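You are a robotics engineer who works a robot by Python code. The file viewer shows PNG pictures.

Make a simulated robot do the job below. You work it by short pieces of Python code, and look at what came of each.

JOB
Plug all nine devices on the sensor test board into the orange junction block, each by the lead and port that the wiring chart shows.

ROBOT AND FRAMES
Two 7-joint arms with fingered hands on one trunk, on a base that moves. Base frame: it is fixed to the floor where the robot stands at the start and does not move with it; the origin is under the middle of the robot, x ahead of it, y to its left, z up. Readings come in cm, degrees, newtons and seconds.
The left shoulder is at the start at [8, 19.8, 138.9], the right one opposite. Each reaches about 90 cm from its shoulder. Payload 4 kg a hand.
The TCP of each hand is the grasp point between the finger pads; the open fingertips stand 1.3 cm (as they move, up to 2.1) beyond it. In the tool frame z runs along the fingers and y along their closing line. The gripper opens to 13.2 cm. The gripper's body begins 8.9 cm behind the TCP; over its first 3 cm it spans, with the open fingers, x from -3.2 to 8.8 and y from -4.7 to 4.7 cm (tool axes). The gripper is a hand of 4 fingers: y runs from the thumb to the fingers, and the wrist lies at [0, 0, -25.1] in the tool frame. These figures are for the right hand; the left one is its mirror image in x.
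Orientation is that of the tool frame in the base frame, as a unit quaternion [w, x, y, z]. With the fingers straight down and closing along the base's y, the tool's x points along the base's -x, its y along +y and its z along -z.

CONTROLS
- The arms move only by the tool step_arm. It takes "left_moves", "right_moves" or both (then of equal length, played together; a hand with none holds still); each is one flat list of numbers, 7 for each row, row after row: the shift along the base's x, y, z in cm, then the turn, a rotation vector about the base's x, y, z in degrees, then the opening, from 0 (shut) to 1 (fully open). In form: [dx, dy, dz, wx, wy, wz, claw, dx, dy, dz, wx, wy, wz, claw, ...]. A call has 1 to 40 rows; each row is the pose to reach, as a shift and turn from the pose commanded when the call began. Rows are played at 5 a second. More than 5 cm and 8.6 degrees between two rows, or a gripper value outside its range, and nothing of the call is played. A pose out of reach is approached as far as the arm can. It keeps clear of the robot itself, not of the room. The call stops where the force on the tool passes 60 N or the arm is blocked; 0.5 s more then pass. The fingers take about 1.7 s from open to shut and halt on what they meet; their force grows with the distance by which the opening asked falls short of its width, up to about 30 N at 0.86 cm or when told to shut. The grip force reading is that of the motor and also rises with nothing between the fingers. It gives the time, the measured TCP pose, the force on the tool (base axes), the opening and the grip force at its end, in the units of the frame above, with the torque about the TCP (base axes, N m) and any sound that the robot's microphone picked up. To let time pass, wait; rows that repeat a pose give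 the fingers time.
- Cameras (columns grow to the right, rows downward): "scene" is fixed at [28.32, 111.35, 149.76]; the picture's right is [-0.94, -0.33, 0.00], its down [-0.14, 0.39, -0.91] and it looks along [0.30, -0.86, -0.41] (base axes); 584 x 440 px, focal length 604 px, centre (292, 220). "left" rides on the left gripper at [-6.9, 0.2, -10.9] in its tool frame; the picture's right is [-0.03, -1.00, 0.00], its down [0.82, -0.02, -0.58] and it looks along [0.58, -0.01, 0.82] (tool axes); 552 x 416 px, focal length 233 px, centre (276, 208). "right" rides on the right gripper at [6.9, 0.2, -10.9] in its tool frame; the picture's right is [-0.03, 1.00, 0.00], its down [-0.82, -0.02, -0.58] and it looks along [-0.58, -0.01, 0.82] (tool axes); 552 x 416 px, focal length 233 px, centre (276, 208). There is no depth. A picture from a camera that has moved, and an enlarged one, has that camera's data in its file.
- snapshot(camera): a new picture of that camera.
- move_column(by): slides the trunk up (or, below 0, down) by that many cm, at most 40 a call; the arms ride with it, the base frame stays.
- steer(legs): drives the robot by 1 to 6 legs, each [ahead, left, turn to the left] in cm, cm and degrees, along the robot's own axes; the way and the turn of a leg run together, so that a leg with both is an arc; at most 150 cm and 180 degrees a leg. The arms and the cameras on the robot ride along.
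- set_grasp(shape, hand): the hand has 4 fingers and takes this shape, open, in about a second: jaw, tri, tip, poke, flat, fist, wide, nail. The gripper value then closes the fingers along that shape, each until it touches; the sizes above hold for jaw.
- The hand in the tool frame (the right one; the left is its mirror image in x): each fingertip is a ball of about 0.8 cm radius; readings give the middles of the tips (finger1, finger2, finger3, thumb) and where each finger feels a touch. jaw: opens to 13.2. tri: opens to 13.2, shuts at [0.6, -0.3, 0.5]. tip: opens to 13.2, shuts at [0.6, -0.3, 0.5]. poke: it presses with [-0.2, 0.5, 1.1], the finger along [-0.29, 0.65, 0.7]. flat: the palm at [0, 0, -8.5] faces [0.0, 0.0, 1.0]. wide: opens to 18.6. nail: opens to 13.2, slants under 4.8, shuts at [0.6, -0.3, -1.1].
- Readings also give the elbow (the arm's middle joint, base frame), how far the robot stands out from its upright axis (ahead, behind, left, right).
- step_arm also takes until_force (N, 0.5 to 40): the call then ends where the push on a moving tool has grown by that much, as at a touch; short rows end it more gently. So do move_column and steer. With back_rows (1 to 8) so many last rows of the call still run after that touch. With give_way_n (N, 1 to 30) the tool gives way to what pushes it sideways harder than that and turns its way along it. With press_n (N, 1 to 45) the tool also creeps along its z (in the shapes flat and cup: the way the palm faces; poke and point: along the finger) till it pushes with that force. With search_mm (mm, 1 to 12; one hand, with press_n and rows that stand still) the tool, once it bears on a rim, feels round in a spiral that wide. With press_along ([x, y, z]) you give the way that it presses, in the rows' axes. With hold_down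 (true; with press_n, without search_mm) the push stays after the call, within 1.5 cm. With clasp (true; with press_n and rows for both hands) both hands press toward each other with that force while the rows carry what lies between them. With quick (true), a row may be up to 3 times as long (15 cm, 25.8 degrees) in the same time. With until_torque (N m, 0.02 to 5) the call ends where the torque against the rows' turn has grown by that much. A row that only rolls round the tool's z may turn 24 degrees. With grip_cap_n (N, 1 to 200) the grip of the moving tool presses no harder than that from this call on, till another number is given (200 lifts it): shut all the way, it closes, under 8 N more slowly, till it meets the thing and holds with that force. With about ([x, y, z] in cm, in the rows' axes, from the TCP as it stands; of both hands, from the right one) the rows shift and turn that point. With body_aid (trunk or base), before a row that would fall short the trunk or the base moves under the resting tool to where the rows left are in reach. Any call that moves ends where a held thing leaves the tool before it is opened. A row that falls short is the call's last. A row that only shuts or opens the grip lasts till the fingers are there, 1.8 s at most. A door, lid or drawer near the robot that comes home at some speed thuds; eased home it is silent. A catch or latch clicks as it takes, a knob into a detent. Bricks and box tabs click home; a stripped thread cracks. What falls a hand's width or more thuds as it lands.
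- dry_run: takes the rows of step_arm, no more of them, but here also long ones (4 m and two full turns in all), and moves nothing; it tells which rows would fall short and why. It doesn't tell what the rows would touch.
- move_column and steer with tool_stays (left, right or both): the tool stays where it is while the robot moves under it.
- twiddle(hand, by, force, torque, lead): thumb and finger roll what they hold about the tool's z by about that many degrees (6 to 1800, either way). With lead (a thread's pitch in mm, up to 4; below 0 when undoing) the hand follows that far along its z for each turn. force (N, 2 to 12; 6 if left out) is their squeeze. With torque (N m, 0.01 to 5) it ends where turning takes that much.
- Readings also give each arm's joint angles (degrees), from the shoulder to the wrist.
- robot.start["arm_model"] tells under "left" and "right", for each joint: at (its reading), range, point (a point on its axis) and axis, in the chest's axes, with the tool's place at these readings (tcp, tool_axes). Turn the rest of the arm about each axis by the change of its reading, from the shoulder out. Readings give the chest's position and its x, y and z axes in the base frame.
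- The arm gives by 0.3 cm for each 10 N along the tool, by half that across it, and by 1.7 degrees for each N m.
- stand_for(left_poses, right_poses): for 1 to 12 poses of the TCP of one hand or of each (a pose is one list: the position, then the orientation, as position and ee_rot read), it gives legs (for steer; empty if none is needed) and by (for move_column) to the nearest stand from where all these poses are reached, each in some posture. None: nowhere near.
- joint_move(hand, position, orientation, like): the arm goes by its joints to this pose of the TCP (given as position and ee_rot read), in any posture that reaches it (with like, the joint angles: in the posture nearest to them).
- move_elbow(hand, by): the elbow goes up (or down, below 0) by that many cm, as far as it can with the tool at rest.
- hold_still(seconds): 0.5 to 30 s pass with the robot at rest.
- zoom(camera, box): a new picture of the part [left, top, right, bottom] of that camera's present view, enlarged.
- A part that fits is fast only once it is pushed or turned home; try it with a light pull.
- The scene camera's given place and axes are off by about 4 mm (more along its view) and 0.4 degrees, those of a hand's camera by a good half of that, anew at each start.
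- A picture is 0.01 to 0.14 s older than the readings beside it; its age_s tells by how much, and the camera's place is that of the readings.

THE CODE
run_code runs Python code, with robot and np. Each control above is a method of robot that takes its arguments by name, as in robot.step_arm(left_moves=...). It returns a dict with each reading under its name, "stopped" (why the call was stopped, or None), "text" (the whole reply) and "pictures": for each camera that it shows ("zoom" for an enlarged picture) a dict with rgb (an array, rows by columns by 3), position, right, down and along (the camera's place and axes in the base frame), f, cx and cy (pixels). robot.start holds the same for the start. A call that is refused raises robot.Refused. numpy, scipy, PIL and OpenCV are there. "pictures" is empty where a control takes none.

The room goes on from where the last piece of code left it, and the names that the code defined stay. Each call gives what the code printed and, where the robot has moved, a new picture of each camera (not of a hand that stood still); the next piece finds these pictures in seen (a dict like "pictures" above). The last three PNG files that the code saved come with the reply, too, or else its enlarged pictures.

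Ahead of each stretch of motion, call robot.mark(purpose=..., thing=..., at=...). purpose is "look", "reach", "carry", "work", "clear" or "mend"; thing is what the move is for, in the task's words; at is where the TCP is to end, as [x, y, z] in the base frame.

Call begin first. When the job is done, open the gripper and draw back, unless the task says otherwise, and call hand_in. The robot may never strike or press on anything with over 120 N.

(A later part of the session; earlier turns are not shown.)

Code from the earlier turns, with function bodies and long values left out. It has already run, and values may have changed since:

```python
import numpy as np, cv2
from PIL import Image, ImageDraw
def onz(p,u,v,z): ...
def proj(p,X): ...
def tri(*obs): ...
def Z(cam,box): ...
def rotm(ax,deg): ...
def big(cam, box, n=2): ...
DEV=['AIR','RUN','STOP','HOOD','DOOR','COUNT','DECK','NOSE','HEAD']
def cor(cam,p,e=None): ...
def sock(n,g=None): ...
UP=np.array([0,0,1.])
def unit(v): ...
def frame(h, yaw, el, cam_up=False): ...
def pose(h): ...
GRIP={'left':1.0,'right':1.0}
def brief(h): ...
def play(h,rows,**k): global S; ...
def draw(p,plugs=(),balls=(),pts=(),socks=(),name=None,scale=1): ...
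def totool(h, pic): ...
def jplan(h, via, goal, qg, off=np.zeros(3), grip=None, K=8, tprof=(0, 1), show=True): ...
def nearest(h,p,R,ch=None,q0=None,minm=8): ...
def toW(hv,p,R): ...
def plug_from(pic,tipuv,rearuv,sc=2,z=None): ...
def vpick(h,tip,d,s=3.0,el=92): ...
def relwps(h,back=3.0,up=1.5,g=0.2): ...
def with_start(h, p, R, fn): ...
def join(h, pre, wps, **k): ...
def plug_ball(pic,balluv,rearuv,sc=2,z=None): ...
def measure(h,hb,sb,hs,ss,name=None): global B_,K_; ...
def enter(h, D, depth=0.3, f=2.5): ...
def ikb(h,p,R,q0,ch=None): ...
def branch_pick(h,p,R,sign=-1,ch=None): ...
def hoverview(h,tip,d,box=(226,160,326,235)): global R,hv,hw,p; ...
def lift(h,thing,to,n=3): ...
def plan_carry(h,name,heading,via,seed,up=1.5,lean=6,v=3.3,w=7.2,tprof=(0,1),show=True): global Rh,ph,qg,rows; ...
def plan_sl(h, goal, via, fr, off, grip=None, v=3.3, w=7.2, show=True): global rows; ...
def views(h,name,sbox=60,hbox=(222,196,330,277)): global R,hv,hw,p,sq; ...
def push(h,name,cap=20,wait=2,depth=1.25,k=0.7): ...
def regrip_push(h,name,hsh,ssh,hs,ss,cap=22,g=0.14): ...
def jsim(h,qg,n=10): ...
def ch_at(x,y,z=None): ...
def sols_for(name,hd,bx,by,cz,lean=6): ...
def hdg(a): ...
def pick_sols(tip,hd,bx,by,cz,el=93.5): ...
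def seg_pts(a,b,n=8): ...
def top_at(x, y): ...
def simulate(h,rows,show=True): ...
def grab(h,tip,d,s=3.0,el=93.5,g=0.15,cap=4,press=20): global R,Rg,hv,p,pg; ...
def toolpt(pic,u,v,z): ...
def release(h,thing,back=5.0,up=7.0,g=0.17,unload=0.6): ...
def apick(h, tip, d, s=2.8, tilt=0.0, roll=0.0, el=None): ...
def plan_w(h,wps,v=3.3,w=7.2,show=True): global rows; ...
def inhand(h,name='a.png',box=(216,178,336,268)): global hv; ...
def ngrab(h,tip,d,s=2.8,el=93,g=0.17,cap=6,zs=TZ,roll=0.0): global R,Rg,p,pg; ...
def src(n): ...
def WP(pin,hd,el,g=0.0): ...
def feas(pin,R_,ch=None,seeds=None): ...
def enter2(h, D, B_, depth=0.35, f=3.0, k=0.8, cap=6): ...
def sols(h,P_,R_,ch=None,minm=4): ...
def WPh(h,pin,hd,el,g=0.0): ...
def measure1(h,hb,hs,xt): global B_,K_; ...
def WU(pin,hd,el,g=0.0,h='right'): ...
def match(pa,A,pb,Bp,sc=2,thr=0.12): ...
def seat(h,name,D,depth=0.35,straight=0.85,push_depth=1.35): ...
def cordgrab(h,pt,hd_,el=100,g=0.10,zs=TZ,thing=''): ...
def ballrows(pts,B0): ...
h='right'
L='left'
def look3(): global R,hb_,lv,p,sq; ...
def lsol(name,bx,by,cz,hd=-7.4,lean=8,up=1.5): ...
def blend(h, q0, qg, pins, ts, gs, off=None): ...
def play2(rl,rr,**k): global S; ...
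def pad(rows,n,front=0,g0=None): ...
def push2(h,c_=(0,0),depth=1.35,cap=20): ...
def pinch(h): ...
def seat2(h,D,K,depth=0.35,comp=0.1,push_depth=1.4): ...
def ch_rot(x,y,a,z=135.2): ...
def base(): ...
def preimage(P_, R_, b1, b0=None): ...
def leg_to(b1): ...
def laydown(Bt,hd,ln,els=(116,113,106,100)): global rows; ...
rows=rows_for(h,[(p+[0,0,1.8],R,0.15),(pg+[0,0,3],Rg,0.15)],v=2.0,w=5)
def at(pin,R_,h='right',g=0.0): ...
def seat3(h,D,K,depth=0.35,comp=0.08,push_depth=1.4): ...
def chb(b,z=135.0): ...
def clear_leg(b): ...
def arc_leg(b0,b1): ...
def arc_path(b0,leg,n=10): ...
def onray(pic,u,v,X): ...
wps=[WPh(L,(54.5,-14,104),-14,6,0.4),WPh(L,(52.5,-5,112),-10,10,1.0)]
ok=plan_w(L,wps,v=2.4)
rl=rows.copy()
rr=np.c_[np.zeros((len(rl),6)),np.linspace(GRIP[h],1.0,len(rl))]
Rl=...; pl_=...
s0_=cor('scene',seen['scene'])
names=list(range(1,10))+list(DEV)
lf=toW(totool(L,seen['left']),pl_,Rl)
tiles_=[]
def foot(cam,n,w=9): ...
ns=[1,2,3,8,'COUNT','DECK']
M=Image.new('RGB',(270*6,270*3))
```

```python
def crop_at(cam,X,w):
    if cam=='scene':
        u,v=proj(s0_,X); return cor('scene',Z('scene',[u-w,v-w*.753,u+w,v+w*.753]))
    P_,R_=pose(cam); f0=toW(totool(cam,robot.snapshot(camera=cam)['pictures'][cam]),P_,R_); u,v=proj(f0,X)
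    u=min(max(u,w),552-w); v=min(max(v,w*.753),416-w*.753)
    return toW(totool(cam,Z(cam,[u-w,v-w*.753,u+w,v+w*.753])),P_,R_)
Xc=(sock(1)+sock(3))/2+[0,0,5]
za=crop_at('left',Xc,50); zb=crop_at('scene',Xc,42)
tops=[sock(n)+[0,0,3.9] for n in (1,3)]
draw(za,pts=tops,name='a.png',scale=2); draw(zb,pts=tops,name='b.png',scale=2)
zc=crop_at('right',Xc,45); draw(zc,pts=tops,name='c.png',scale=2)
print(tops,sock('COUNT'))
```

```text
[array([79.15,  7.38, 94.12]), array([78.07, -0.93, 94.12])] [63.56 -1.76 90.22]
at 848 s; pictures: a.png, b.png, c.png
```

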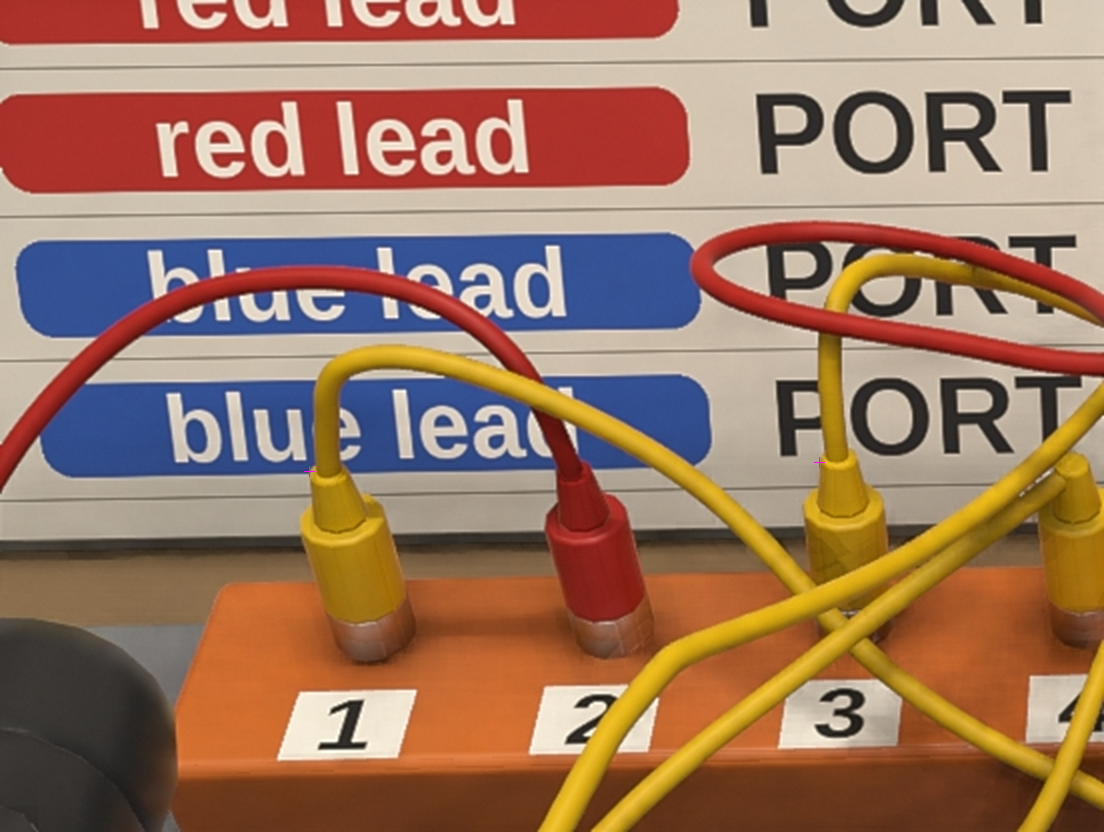

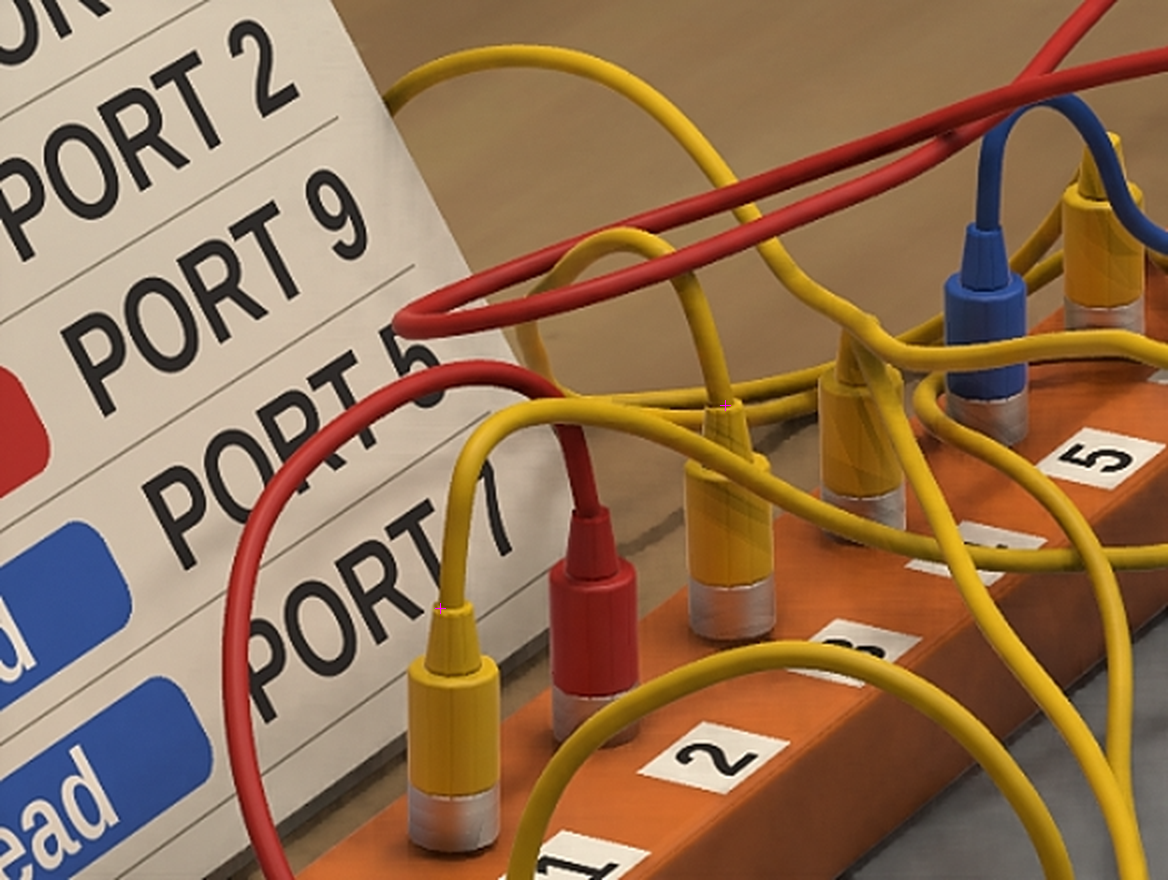

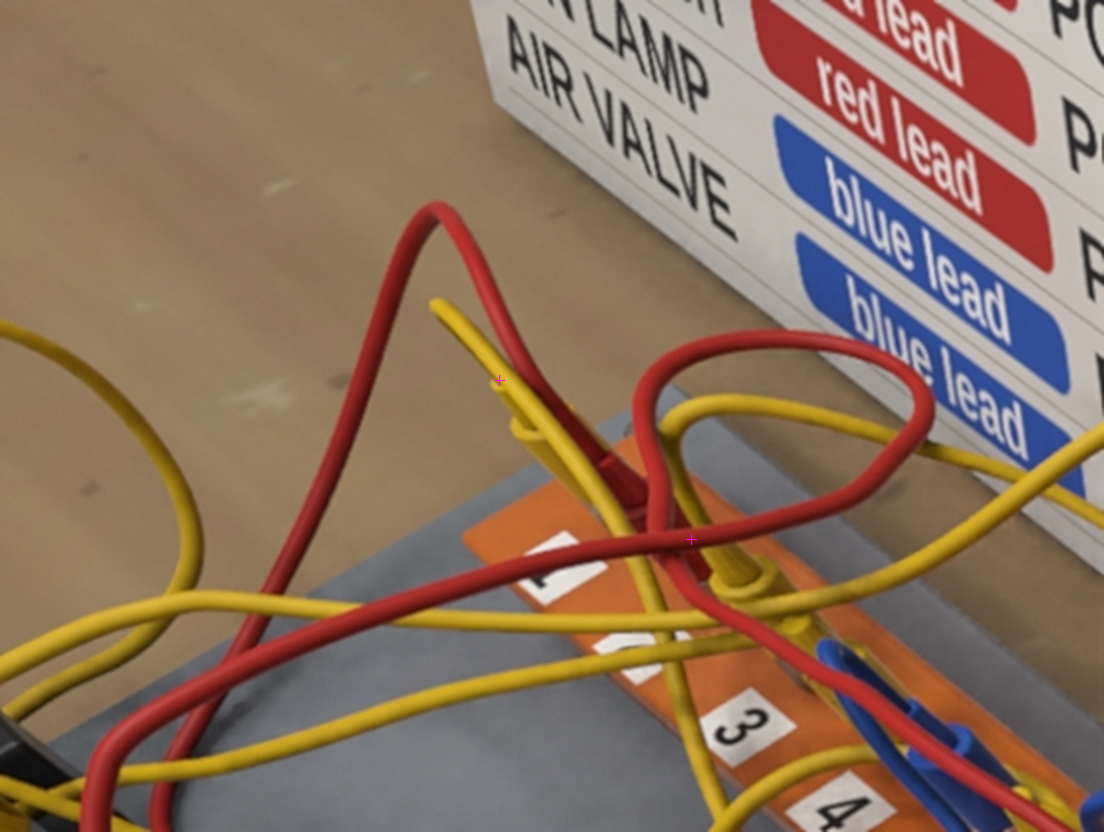

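```python
T1,e=tri((za,329/2,472/2),(zb,453/2,608/2)); print(T1,e); T3,e=tri((za,838/2,459/2),(zb,724/2,405/2)); print(T3,e)
print('red2'); match(za,[(540,385),(450,310),(330,277),(200,297),(90,360),(10,465)],zb,[(590,510),(575,430),(545,390),(490,372),(430,378),(360,415),(290,470),(245,550),(233,650),(245,770),(280,870)],thr=0.3)
print('y1'); match(za,[(326,410),(345,365),(400,357),(520,390),(680,475),(790,580)],zb,[(453,600),(458,500),(480,440),(520,412),(580,408),(680,440),(780,495),(880,540),(960,555)],thr=0.3)
print('red8'); match(zc,[(660,520),(647,420),(690,355),(800,340),(900,370),(925,410),(860,490),(740,530),(560,560),(350,620)],zb,[(1160,60),(1000,100),(850,150),(700,205),(560,255),(440,300),(402,322),(440,327),(540,305),(680,262),(830,200),(950,140),(1040,65)],thr=0.35)
FT=np.array([0.2,0.5,1.1]); FD=unit([0.29,0.65,0.7])
def pokepose(X,hd,el,roll):
    R_=frame(L,hd,el,True); R_=rotm(R_[:,2],roll)@R_; return np.array(X,float)-R_@FT,R_
for hd,el,ro in ((-10,35,-20),(-20,40,-25),(-30,40,-30),(0,35,-20)):
    P_,R_=pokepose(T1,hd,el,ro); f_=R_@FD; print((hd,el,ro),'finger',np.round(f_,2),'y',np.round(R_[:,1],2))
    for b,z in (((12.5,-62.8,-10.8),125),((12.5,-48,-10.8),140),((14,-42,-10.8),140),((12.5,-38,-10.8),140)):
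        print('  ',b,z,[[np.round(q).astype(int).tolist() for q in sols(L,*pokepose(X,hd,el,ro),chb(b,z))][:1] for X in (T1,T3,sock('COUNT')+[0,0,3.9])])
```

```text
[79.12  7.09 94.05] [0.05, 0.05]
[78.23 -1.22 93.99] [0.02, 0.02]
red2
(540, 385) [[78.9, 3.3, 95.6], [78.9, 3.3, 95.7], [84.2, 4.4, 91.5]]
(450, 310) [[79.6, 4.6, 96.8], [80.5, 4.7, 96.4], [80.5, 4.7, 96.4]]
(330, 277) [[79.4, 6.2, 97.6], [79.8, 6.3, 97.4], [79.8, 6.3, 97.4]]
(200, 297) [[78.5, 7.8, 98.3], [78.9, 7.9, 98.1], [79.0, 8.0, 98.0]]
(90, 360) [[76.5, 9.0, 98.8], [80.8, 10.6, 95.6]]
(10, 465) [[75.4, 10.1, 97.9], [80.1, 12.2, 94.1]]
y1
(326, 410) [[79.1, 6.8, 95.4], [77.5, 6.2, 97.0], [76.9, 6.1, 97.1]]
(345, 365) [[79.0, 6.2, 96.4], [78.9, 6.2, 96.5], [78.9, 6.2, 96.5]]
(400, 357) [[79.3, 5.5, 96.1], [79.3, 5.5, 96.1], [79.3, 5.5, 96.2]]
(520, 390) [[80.4, 4.0, 94.5], [79.9, 3.8, 95.1], [79.9, 3.8, 95.1]]
(680, 475) [[81.6, 1.9, 91.3], [77.7, 1.3, 94.4], [77.7, 1.3, 94.4]]
(790, 580) [[76.5, -0.2, 92.9]]
red8
(660, 520) [[77.0, -5.2, 97.2], [77.2, -4.2, 96.7]]
(647, 420) [[78.8, -2.1, 97.1], [78.9, -2.0, 97.0], [79.2, -0.8, 96.4]]
(690, 355) [[80.9, -0.0, 96.5], [81.1, 0.9, 96.0]]
(800, 340) [[82.8, -0.1, 95.6], [82.9, 0.1, 95.5], [83.0, 0.2, 95.4]]
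(900, 370) [[83.6, -1.7, 94.8], [83.7, -1.5, 94.8], [83.8, -1.3, 94.7]]
(925, 410) [[83.2, -2.9, 94.7], [83.5, -2.3, 94.4], [83.6, -2.1, 94.3]]
(860, 490) [[80.4, -5.2, 95.5], [80.7, -4.0, 94.8]]
(740, 530) [[77.9, -5.9, 96.6], [78.1, -4.8, 96.0]]
(560, 560) [[75.0, -5.8, 98.0], [74.9, -6.2, 98.2], [74.8, -6.3, 98.3]]
(350, 620) []
(-10, 35, -20) finger [ 0.37  0.45 -0.81] y [-0.03  0.96 -0.28]
   (12.5, -62.8, -10.8) 125 [[], [[65, 35, 44, 14, 76, -84, 62]], [[79, 7, 69, 24, 86, -104, 68]]]
   (12.5, -48, -10.8) 140 [[[61, 27, 34, 16, 75, -68, 45]], [[55, 3, 47, 35, 70, -68, 58]], [[70, -25, 63, 51, 78, -86, 56]]]
   (14, -42, -10.8) 140 [[[57, 6, 46, 32, 71, -70, 55]], [[50, -12, 54, 46, 66, -67, 63]], [[67, -39, 66, 62, 77, -83, 57]]]
   (12.5, -38, -10.8) 140 [[[52, 1, 48, 37, 68, -67, 59]], [[44, -14, 55, 49, 62, -62, 67]], [[60, -44, 65, 67, 72, -76, 59]]]
(-20, 40, -25) finger [ 0.34  0.37 -0.86] y [ 0.05  0.94 -0.32]
   (12.5, -62.8, -10.8) 125 [[], [[65, 54, 16, 24, 78, -97, 67]], [[78, 20, 64, 13, 87, -113, 69]]]
   (12.5, -48, -10.8) 140 [[[61, 46, 7, 25, 74, -79, 51]], [[55, 13, 46, 25, 71, -79, 59]], [[70, -17, 65, 42, 79, -97, 61]]]
   (14, -42, -10.8) 140 [[[58, 18, 43, 21, 72, -80, 57]], [[51, -3, 55, 37, 69, -79, 66]], [[67, -32, 70, 53, 78, -95, 63]]]
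   (12.5, -38, -10.8) 140 [[[53, 11, 46, 27, 70, -78, 61]], [[46, -7, 56, 40, 66, -75, 70]], [[60, -38, 70, 59, 74, -90, 65]]]
(-30, 40, -30) finger [ 0.35  0.28 -0.89] y [ 0.15  0.91 -0.38]
   (12.5, -62.8, -10.8) 125 [[], [], [[78, 34, 38, 28, 96, -127, 79]]]
   (12.5, -48, -10.8) 140 [[], [[57, 27, 40, 11, 76, -84, 53]], [[70, -8, 63, 30, 83, -106, 61]]]
   (14, -42, -10.8) 140 [[[59, 33, 18, 32, 77, -91, 60]], [[53, 6, 52, 26, 75, -87, 63]], [[68, -25, 71, 42, 83, -105, 64]]]
   (12.5, -38, -10.8) 140 [[[55, 24, 41, 13, 75, -83, 55]], [[48, 2, 54, 30, 73, -83, 66]], [[62, -31, 72, 48, 80, -100, 66]]]
(0, 35, -20) finger [ 0.29  0.51 -0.81] y [-0.2   0.94 -0.28]
   (12.5, -62.8, -10.8) 125 [[[67, 59, 17, 9, 72, -70, 56]], [[63, 23, 52, 24, 67, -78, 72]], [[77, -4, 73, 35, 79, -96, 74]]]
   (12.5, -48, -10.8) 140 [[[58, 15, 39, 28, 66, -60, 57]], [[51, -5, 50, 42, 60, -58, 68]], [[67, -32, 63, 59, 71, -74, 61]]]
   (14, -42, -10.8) 140 [[[54, -2, 49, 40, 62, -60, 65]], [[46, -17, 56, 52, 54, -56, 74]], [[63, -45, 64, 70, 68, -70, 62]]]
   (12.5, -38, -10.8) 140 [[[49, -6, 50, 43, 57, -57, 70]], [[40, -20, 56, 54, 48, -52, 80]], [[55, -49, 64, 74, 62, -62, 67]]]
at 848 s; pictures: none, as the robot has not moved
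```

```python
robot.mark(purpose='mend',thing='yellow plug in port 1: press it fully home',at=[78,6.5,95.5])
b1=np.array([13.0,-42.5,base()[2]]); print(clear_leg(b1))
S=robot.steer(legs=[leg_to(b1)]); brief(L)
S=robot.set_grasp(shape='poke',hand='left'); brief(L); print(S[L+'_fingertips'],base()); print([l for l in S['text'].split('\n') if not l.startswith(('left_','right_'))])
sq=cor('scene',big('scene',[270,100,440,230],2)); draw(sq,name='b.png'); Image.fromarray(robot.snapshot(camera=L)['pictures'][L]['rgb']).resize((1104,832)).save('a.png')
```

```text
10.908752039097186
left t 850.3 stopped None p [ 54.41  14.66 113.33] z [ 0.97 -0.18 -0.17] F [0.3, 0.2, 0.4] gap 13.21 grip 0.0 q [93.9, -8.2, 63.6, 42.7, 119.3, -116.0, 45.8] chest [13.13, -42.52, 140.26]
    stops so far: 3
left t 851.9 stopped None p [ 54.44  14.69 113.37] z [ 0.97 -0.18 -0.17] F [0.3, -0.5, 0.4] gap 0.04 grip 0.0 q [93.9, -8.2, 63.6, 42.7, 119.2, -116.0, 45.8] chest [13.21, -42.75, 140.36]
    stops so far: 3
[[-1.87, 1.07, -2.97], [1.82, 0.97, -3.1], [1.85, -0.89, -3.04], [-0.22, 0.36, 0.51]] [ 13.18 -42.71 -11.  ]
['t: 851.9', 'trunk travel left (down, up): [-81.3, 2.7]', 'robot x, y, heading: [13.18, -42.71, -11.0]', 'stands out: [63.2, 27.5, 71.2, 27.9]', 'chest position: [13.21, -42.75, 140.36]', 'chest axes: [[0.982, -0.1891, -0.0008], [0.1891, 0.982, -0.0012], [0.001, 0.001, 1.0]]', 'stops so far: 3']
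at 852 s; pictures: scene, right, left, b.png, a.png
```

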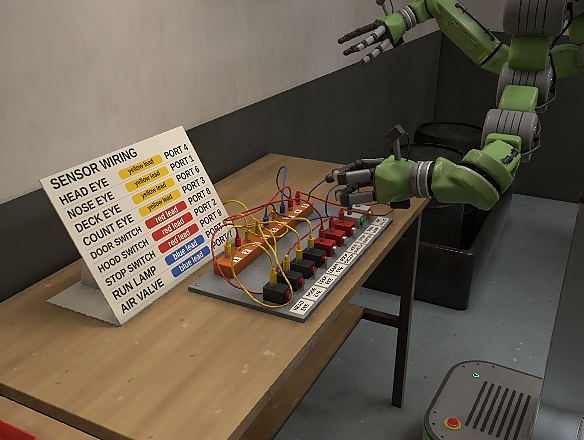

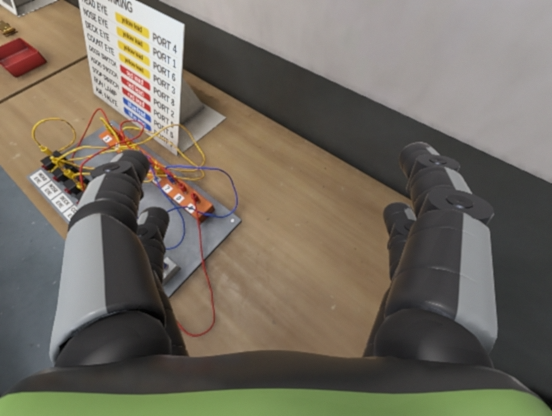

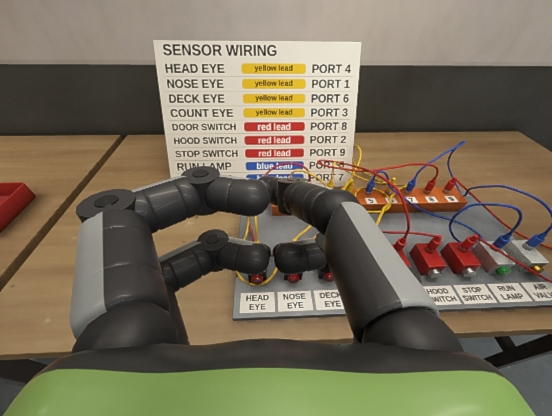

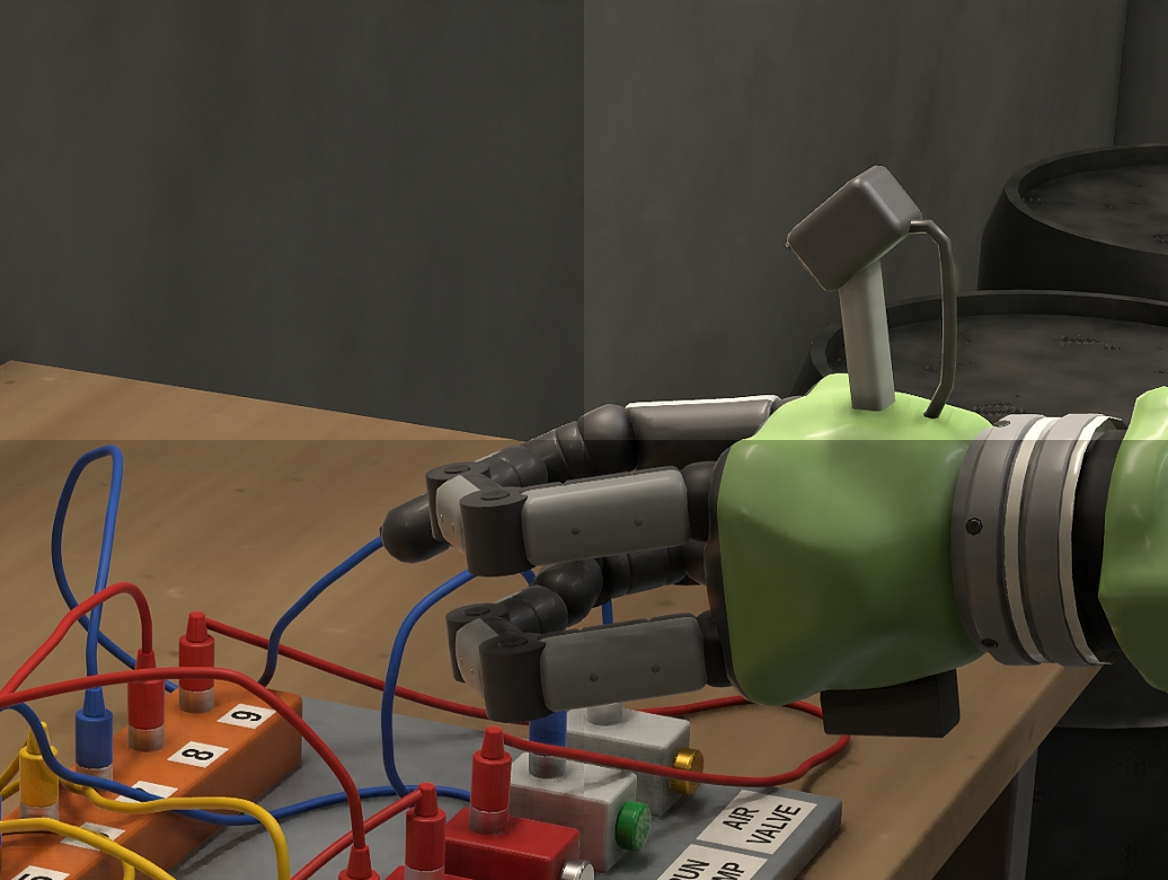

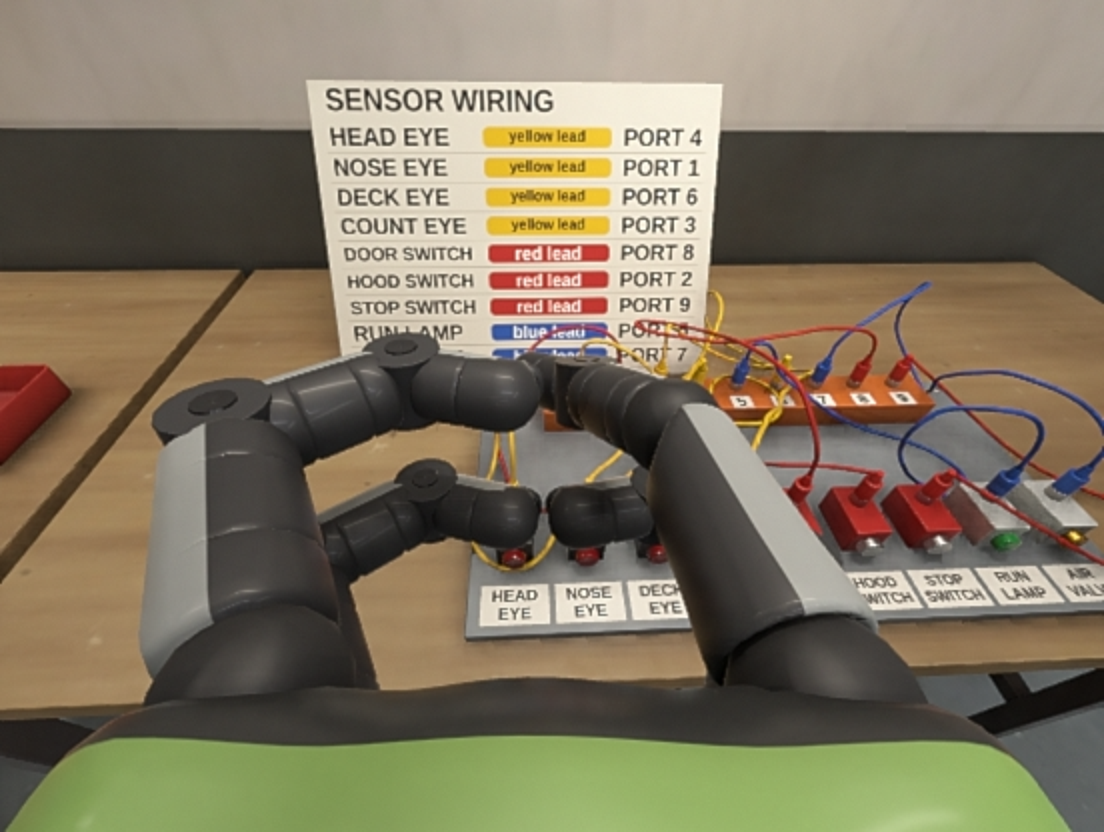

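```python
FT=np.array([-0.22,0.36,0.51])
SPH=[((1.85,1,-3),.85),((1.85,-.9,-3),.85),((1.85,3.3,-3.3),1.4),((1.85,5.8,-5),1.5),((1.85,-3.2,-3.5),1.4),((1.85,-5.6,-5.2),1.4),((-1.85,3.3,-3.3),1.4),((-1.85,5.8,-5),1.5),((3.2,4.7,-8.9),.3),((4.7,2,-11),.3)]
TC=sock('COUNT')+[0.05,0,3.85]
allp=np.array([sock(n)+[0,0,3.5] for n in names])
for hd,el,ro in ((-20,50,-15),(-20,58,-15),(-10,58,-15),(-25,55,-20),(-10,65,-15),(0,60,-15)):
    P_,R_=pokepose(T1+[-.3,0,.8],hd,el,ro); f_=R_@FD
    low=min((R_@(np.array(c)-FT))[2]-r for c,r in SPH)
    print((hd,el,ro),'finger',np.round(f_,2),'lowest other part over ball centre %.1f'%low)
    for z in (140,133):
        print('    ',z,[[np.round(q).astype(int).tolist() for q in sols(L,*pokepose(X+[-.3,0,.6],hd,el,ro),chb(base(),z))][:1] for X in (T1,T3,TC)])
```

```text
(-20, 50, -15) finger [ 0.29  0.48 -0.83] lowest other part over ball centre -0.3
     140 [[[55, 24, 38, 25, 62, -84, 57]], [[48, 3, 51, 38, 59, -85, 67]], [[62, -28, 68, 56, 68, -99, 64]]]
     133 [[[55, 20, 49, 27, 64, -94, 67]], [[48, 1, 62, 39, 62, -95, 76]], [[62, -32, 80, 57, 72, -108, 74]]]
(-20, 58, -15) finger [ 0.18  0.52 -0.83] lowest other part over ball centre 0.4
     140 [[[52, 27, 37, 24, 54, -87, 65]], [[46, 7, 51, 36, 53, -91, 75]], [[58, -26, 69, 56, 62, -104, 72]]]
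     133 [[[52, 24, 48, 25, 58, -98, 73]], [[46, 5, 61, 36, 57, -101, 83]], [[58, -29, 81, 56, 66, -114, 81]]]
(-10, 58, -15) finger [ 0.09  0.55 -0.83] lowest other part over ball centre 0.4
     140 [[[51, 20, 42, 29, 49, -84, 75]], [[44, 2, 53, 40, 47, -86, 85]], [[56, -31, 70, 61, 55, -97, 80]]]
     133 [[[51, 18, 52, 30, 53, -94, 83]], [[44, 0, 63, 41, 51, -97, 93]], [[56, -34, 81, 62, 60, -108, 88]]]
(-25, 55, -20) finger [ 0.21  0.47 -0.86] lowest other part over ball centre 0.0
     140 [[[54, 31, 35, 20, 59, -87, 61]], [[47, 9, 51, 33, 58, -91, 72]], [[60, -24, 69, 52, 67, -105, 70]]]
     133 [[[54, 27, 47, 21, 62, -98, 71]], [[47, 6, 61, 33, 61, -101, 81]], [[60, -28, 82, 51, 71, -115, 80]]]
(-10, 65, -15) finger [-0.01  0.56 -0.83] lowest other part over ball centre 0.9
     140 [[[49, 26, 39, 25, 45, -88, 81]], [[41, 8, 52, 36, 44, -92, 91]], [[52, -27, 70, 58, 51, -103, 87]]]
     133 [[[48, 24, 50, 26, 49, -99, 88]], [[41, 6, 62, 36, 48, -103, 98]], [[52, -30, 82, 58, 57, -114, 95]]]
(0, 60, -15) finger [-0.04  0.55 -0.83] lowest other part over ball centre 0.5
     140 [[[48, 16, 45, 32, 42, -82, 88]], [[41, 0, 55, 42, 39, -84, 98]], [[52, -34, 70, 65, 47, -93, 92]]]
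     133 [[[48, 15, 55, 32, 46, -93, 95]], [[41, -2, 65, 43, 43, -95, 105]], [[52, -37, 81, 65, 52, -104, 99]]]
at 852 s; pictures: none, as the robot has not moved
```

```python
GRIP[L]=1.0; OR=(-22,58,-15)
def PK(X,o=None): P_,R_=pokepose(X,*(o or OR)); return (P_,R_,1.0)
def ball(): P_,R_=pose(L); return P_+R_@np.array(S[L+'_fingertips'][3])
wps=[PK((63,11,110),(-15,28,-6)),PK((72,7.5,104),(-20,50,-13)),PK((75.6,6.9,98.5)),PK((76.8,7.0,95.35))]
ok=plan_w(L,wps,v=2.6,w=7)
if ok:
    play(L,rows); print(ball())
    zb=crop_at('scene',T1+[-1,0,1.5],40); draw(zb,balls=[ball()],pts=[T1],name='b.png',scale=2)
    za=crop_at('left',T1,70); draw(za,balls=[ball()],pts=[T1],name='a.png',scale=2)
```

```text
3 [ 59.1  12.3 111.6] wrist [ 36.  17. 120.] elb [ 28. -12. 118.] [  86  -10   67   45  106 -112   52] 
6 [ 65.3   9.5 108.6] wrist [ 45.  15. 123.] elb [ 31. -12. 119.] [  73   -6   67   44   88 -108   61] 
9 [ 71.2   7.3 104.6] wrist [ 56.  13. 124.] elb [ 36. -11. 120.] [  61    5   62   36   71 -106   69] 
12 [75.3  6.7 98.5] wrist [ 63.  12. 120.] elb [ 41.  -9. 121.] [ 54  18  48  28  59 -98  68] 
14 [76.3  6.8 95.7] wrist [ 64.  12. 117.] elb [ 42.  -9. 121.] [ 54  23  41  26  57 -92  64] 
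14 rows every row is in reach
left t 855.4 stopped None p [76.34  6.51 95.63] z [ 0.49 -0.19 -0.85] F [-1.0, 0.1, -0.6] gap 0.04 grip 0.1 q [53.9, 21.4, 42.7, 26.0, 56.7, -91.8, 64.0] chest [13.35, -42.84, 140.23]
    left joints allow a turn about the tool's z of: [240.0, -110.0]
    stops so far: 3
[76.63  6.48 95.17]
at 855 s; pictures: scene, left, b.png, a.png
```

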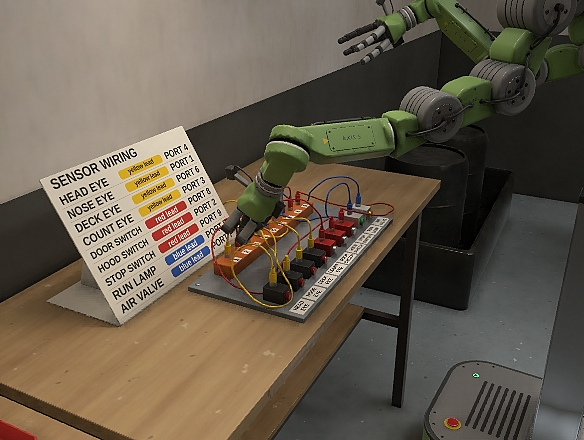

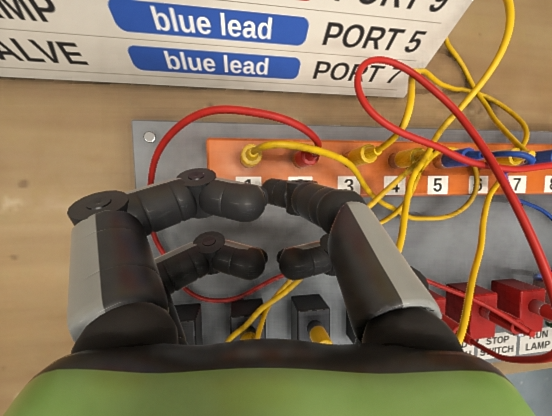

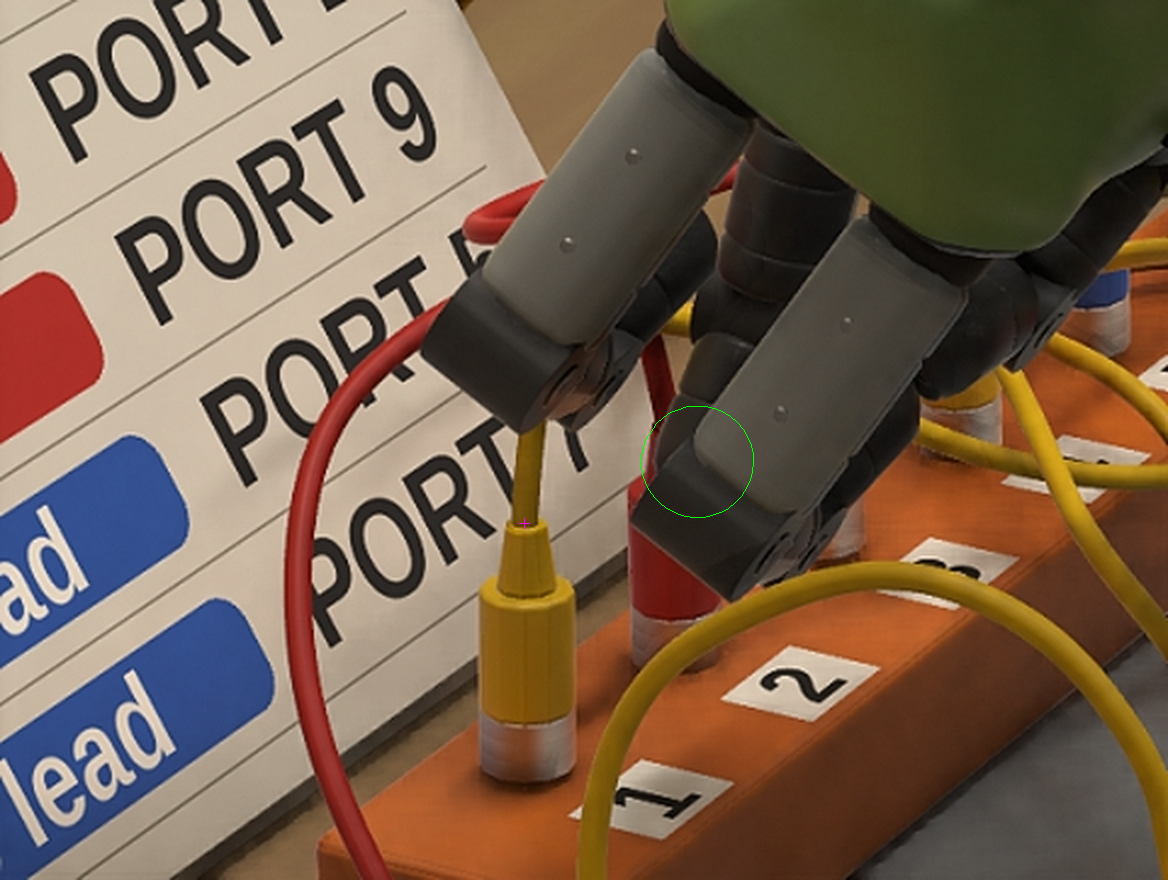

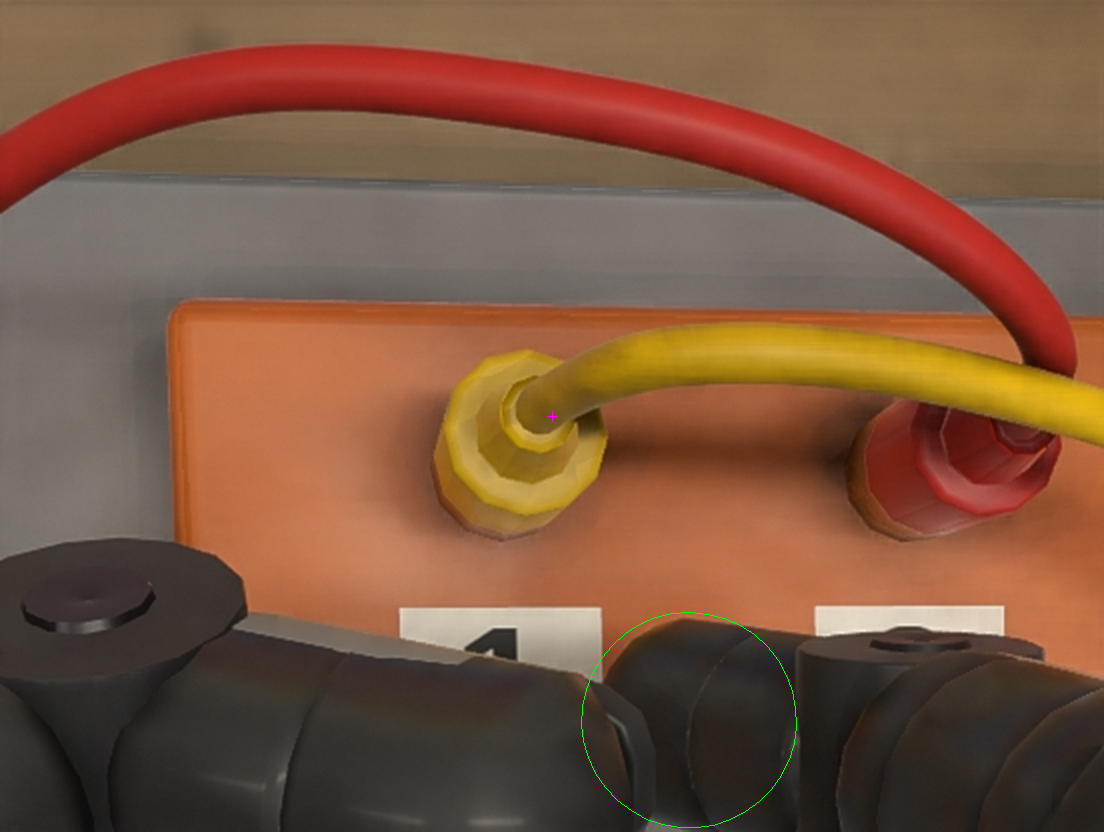

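```python
print(S[L+'_fingertips'])
Tt=onz(za,538/2,414/2,94.08); print(Tt); m=np.array([Tt[0]-0.27,Tt[1],95.2])-ball(); print(m)
play(L,[[m[0]*a,m[1]*b,m[2],0,0,0,1.0] for a,b in ((0.25,0.6),(0.55,1),(0.8,1),(1,1),(1,1))],until_force=4); print(ball())
zb=crop_at('scene',T1+[0,0,-1.2],25); draw(zb,balls=[ball()],pts=[T1],name='b.png',scale=2)
za=crop_at('left',T1,45); draw(za,balls=[ball()],pts=[Tt],name='a.png',scale=2)
```

```text
[[-1.76, 1.05, -3.42], [1.84, 1.1, -3.28], [1.78, -1.15, -3.24], [-0.01, 0.08, 0.54]]
[79.14  7.2  94.08]
[2.25 0.71 0.03]
left t 856.9 stopped None p [78.6   7.31 95.71] z [ 0.49 -0.19 -0.85] F [-1.4, 0.6, 0.2] gap 0.04 grip 0.0 q [52.9, 30.0, 35.6, 22.0, 55.4, -88.2, 62.2] chest [13.37, -42.81, 140.23]
    left joints allow a turn about the tool's z of: [240.0, -110.0]
    stops so far: 3
[78.89  7.28 95.25]
at 857 s; pictures: scene, left, b.png, a.png
```

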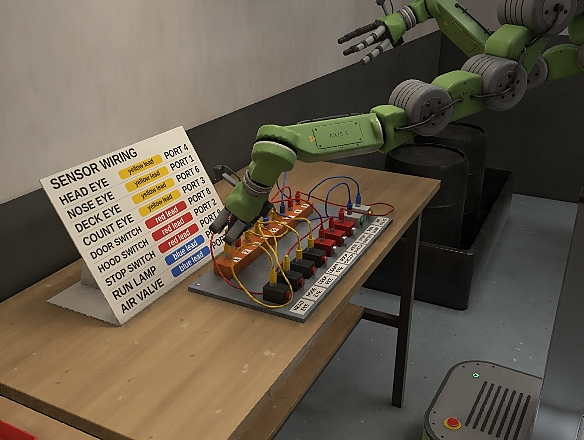

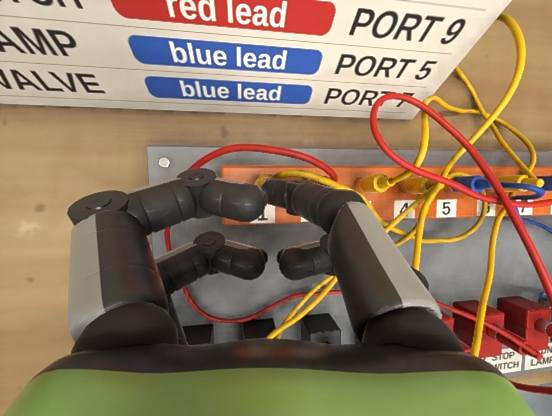

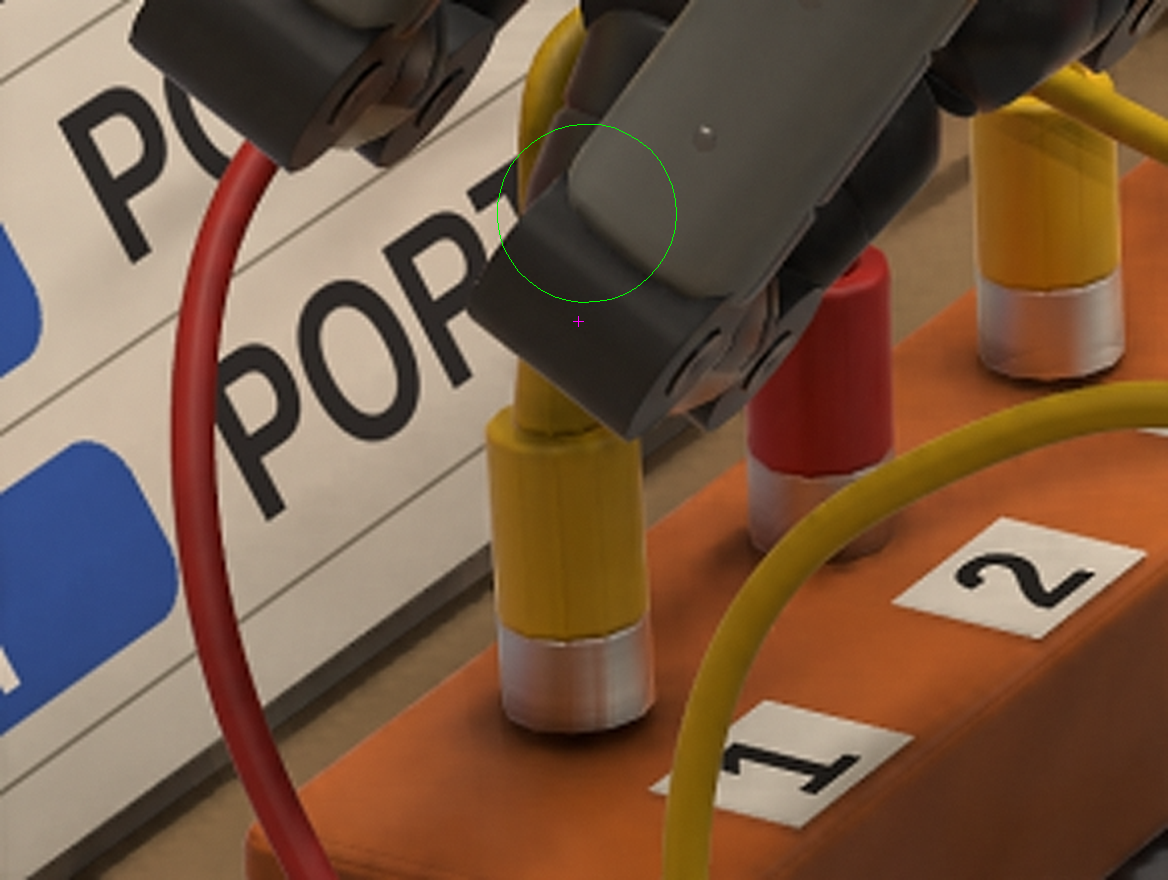

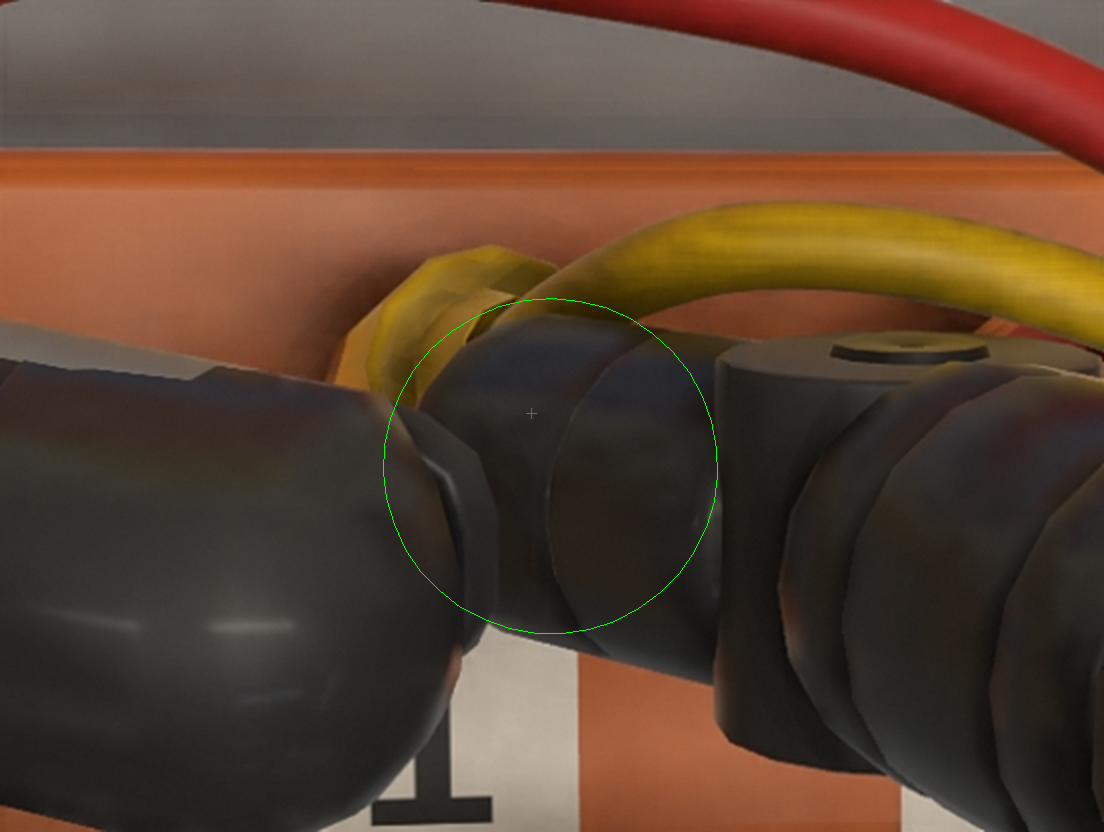

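```python
robot.mark(purpose='work',thing='press the yellow plug home in port 1',at=[78.7,7.3,95.0])
b0=ball()
play(L,[[0.1,0,-z,0,0,0,1.0] for z in np.arange(0.15,1.25,0.15)],until_force=13); print(ball()-b0,S[L+'_fingertips'])
zb=crop_at('scene',T1+[0,0,-1.2],25); draw(zb,balls=[ball()],plugs=[(sock(1)-UP,-UP)],name='b.png',scale=2)
za=crop_at('left',T1,45); draw(za,balls=[ball()],pts=[Tt],name='a.png',scale=2)
```

```text
left t 858.8 stopped None p [78.84  7.47 95.22] z [ 0.5  -0.19 -0.84] F [0.0, -1.3, 9.5] gap 0.04 grip 0.0 q [52.9, 31.9, 32.9, 21.4, 55.1, -86.1, 60.4] chest [13.18, -43.04, 140.32]
    left_touch: [-, -, -, [-0.05, 0.23, 1.41]]
    left joints allow a turn about the tool's z of: [240.0, -120.0]
    stops so far: 3
[ 0.29  0.29 -0.3 ] [[-1.76, 1.05, -3.42], [1.84, 1.1, -3.28], [1.78, -1.15, -3.24], [-0.14, 0.19, 0.38]]
at 859 s; pictures: scene, left, b.png, a.png
```

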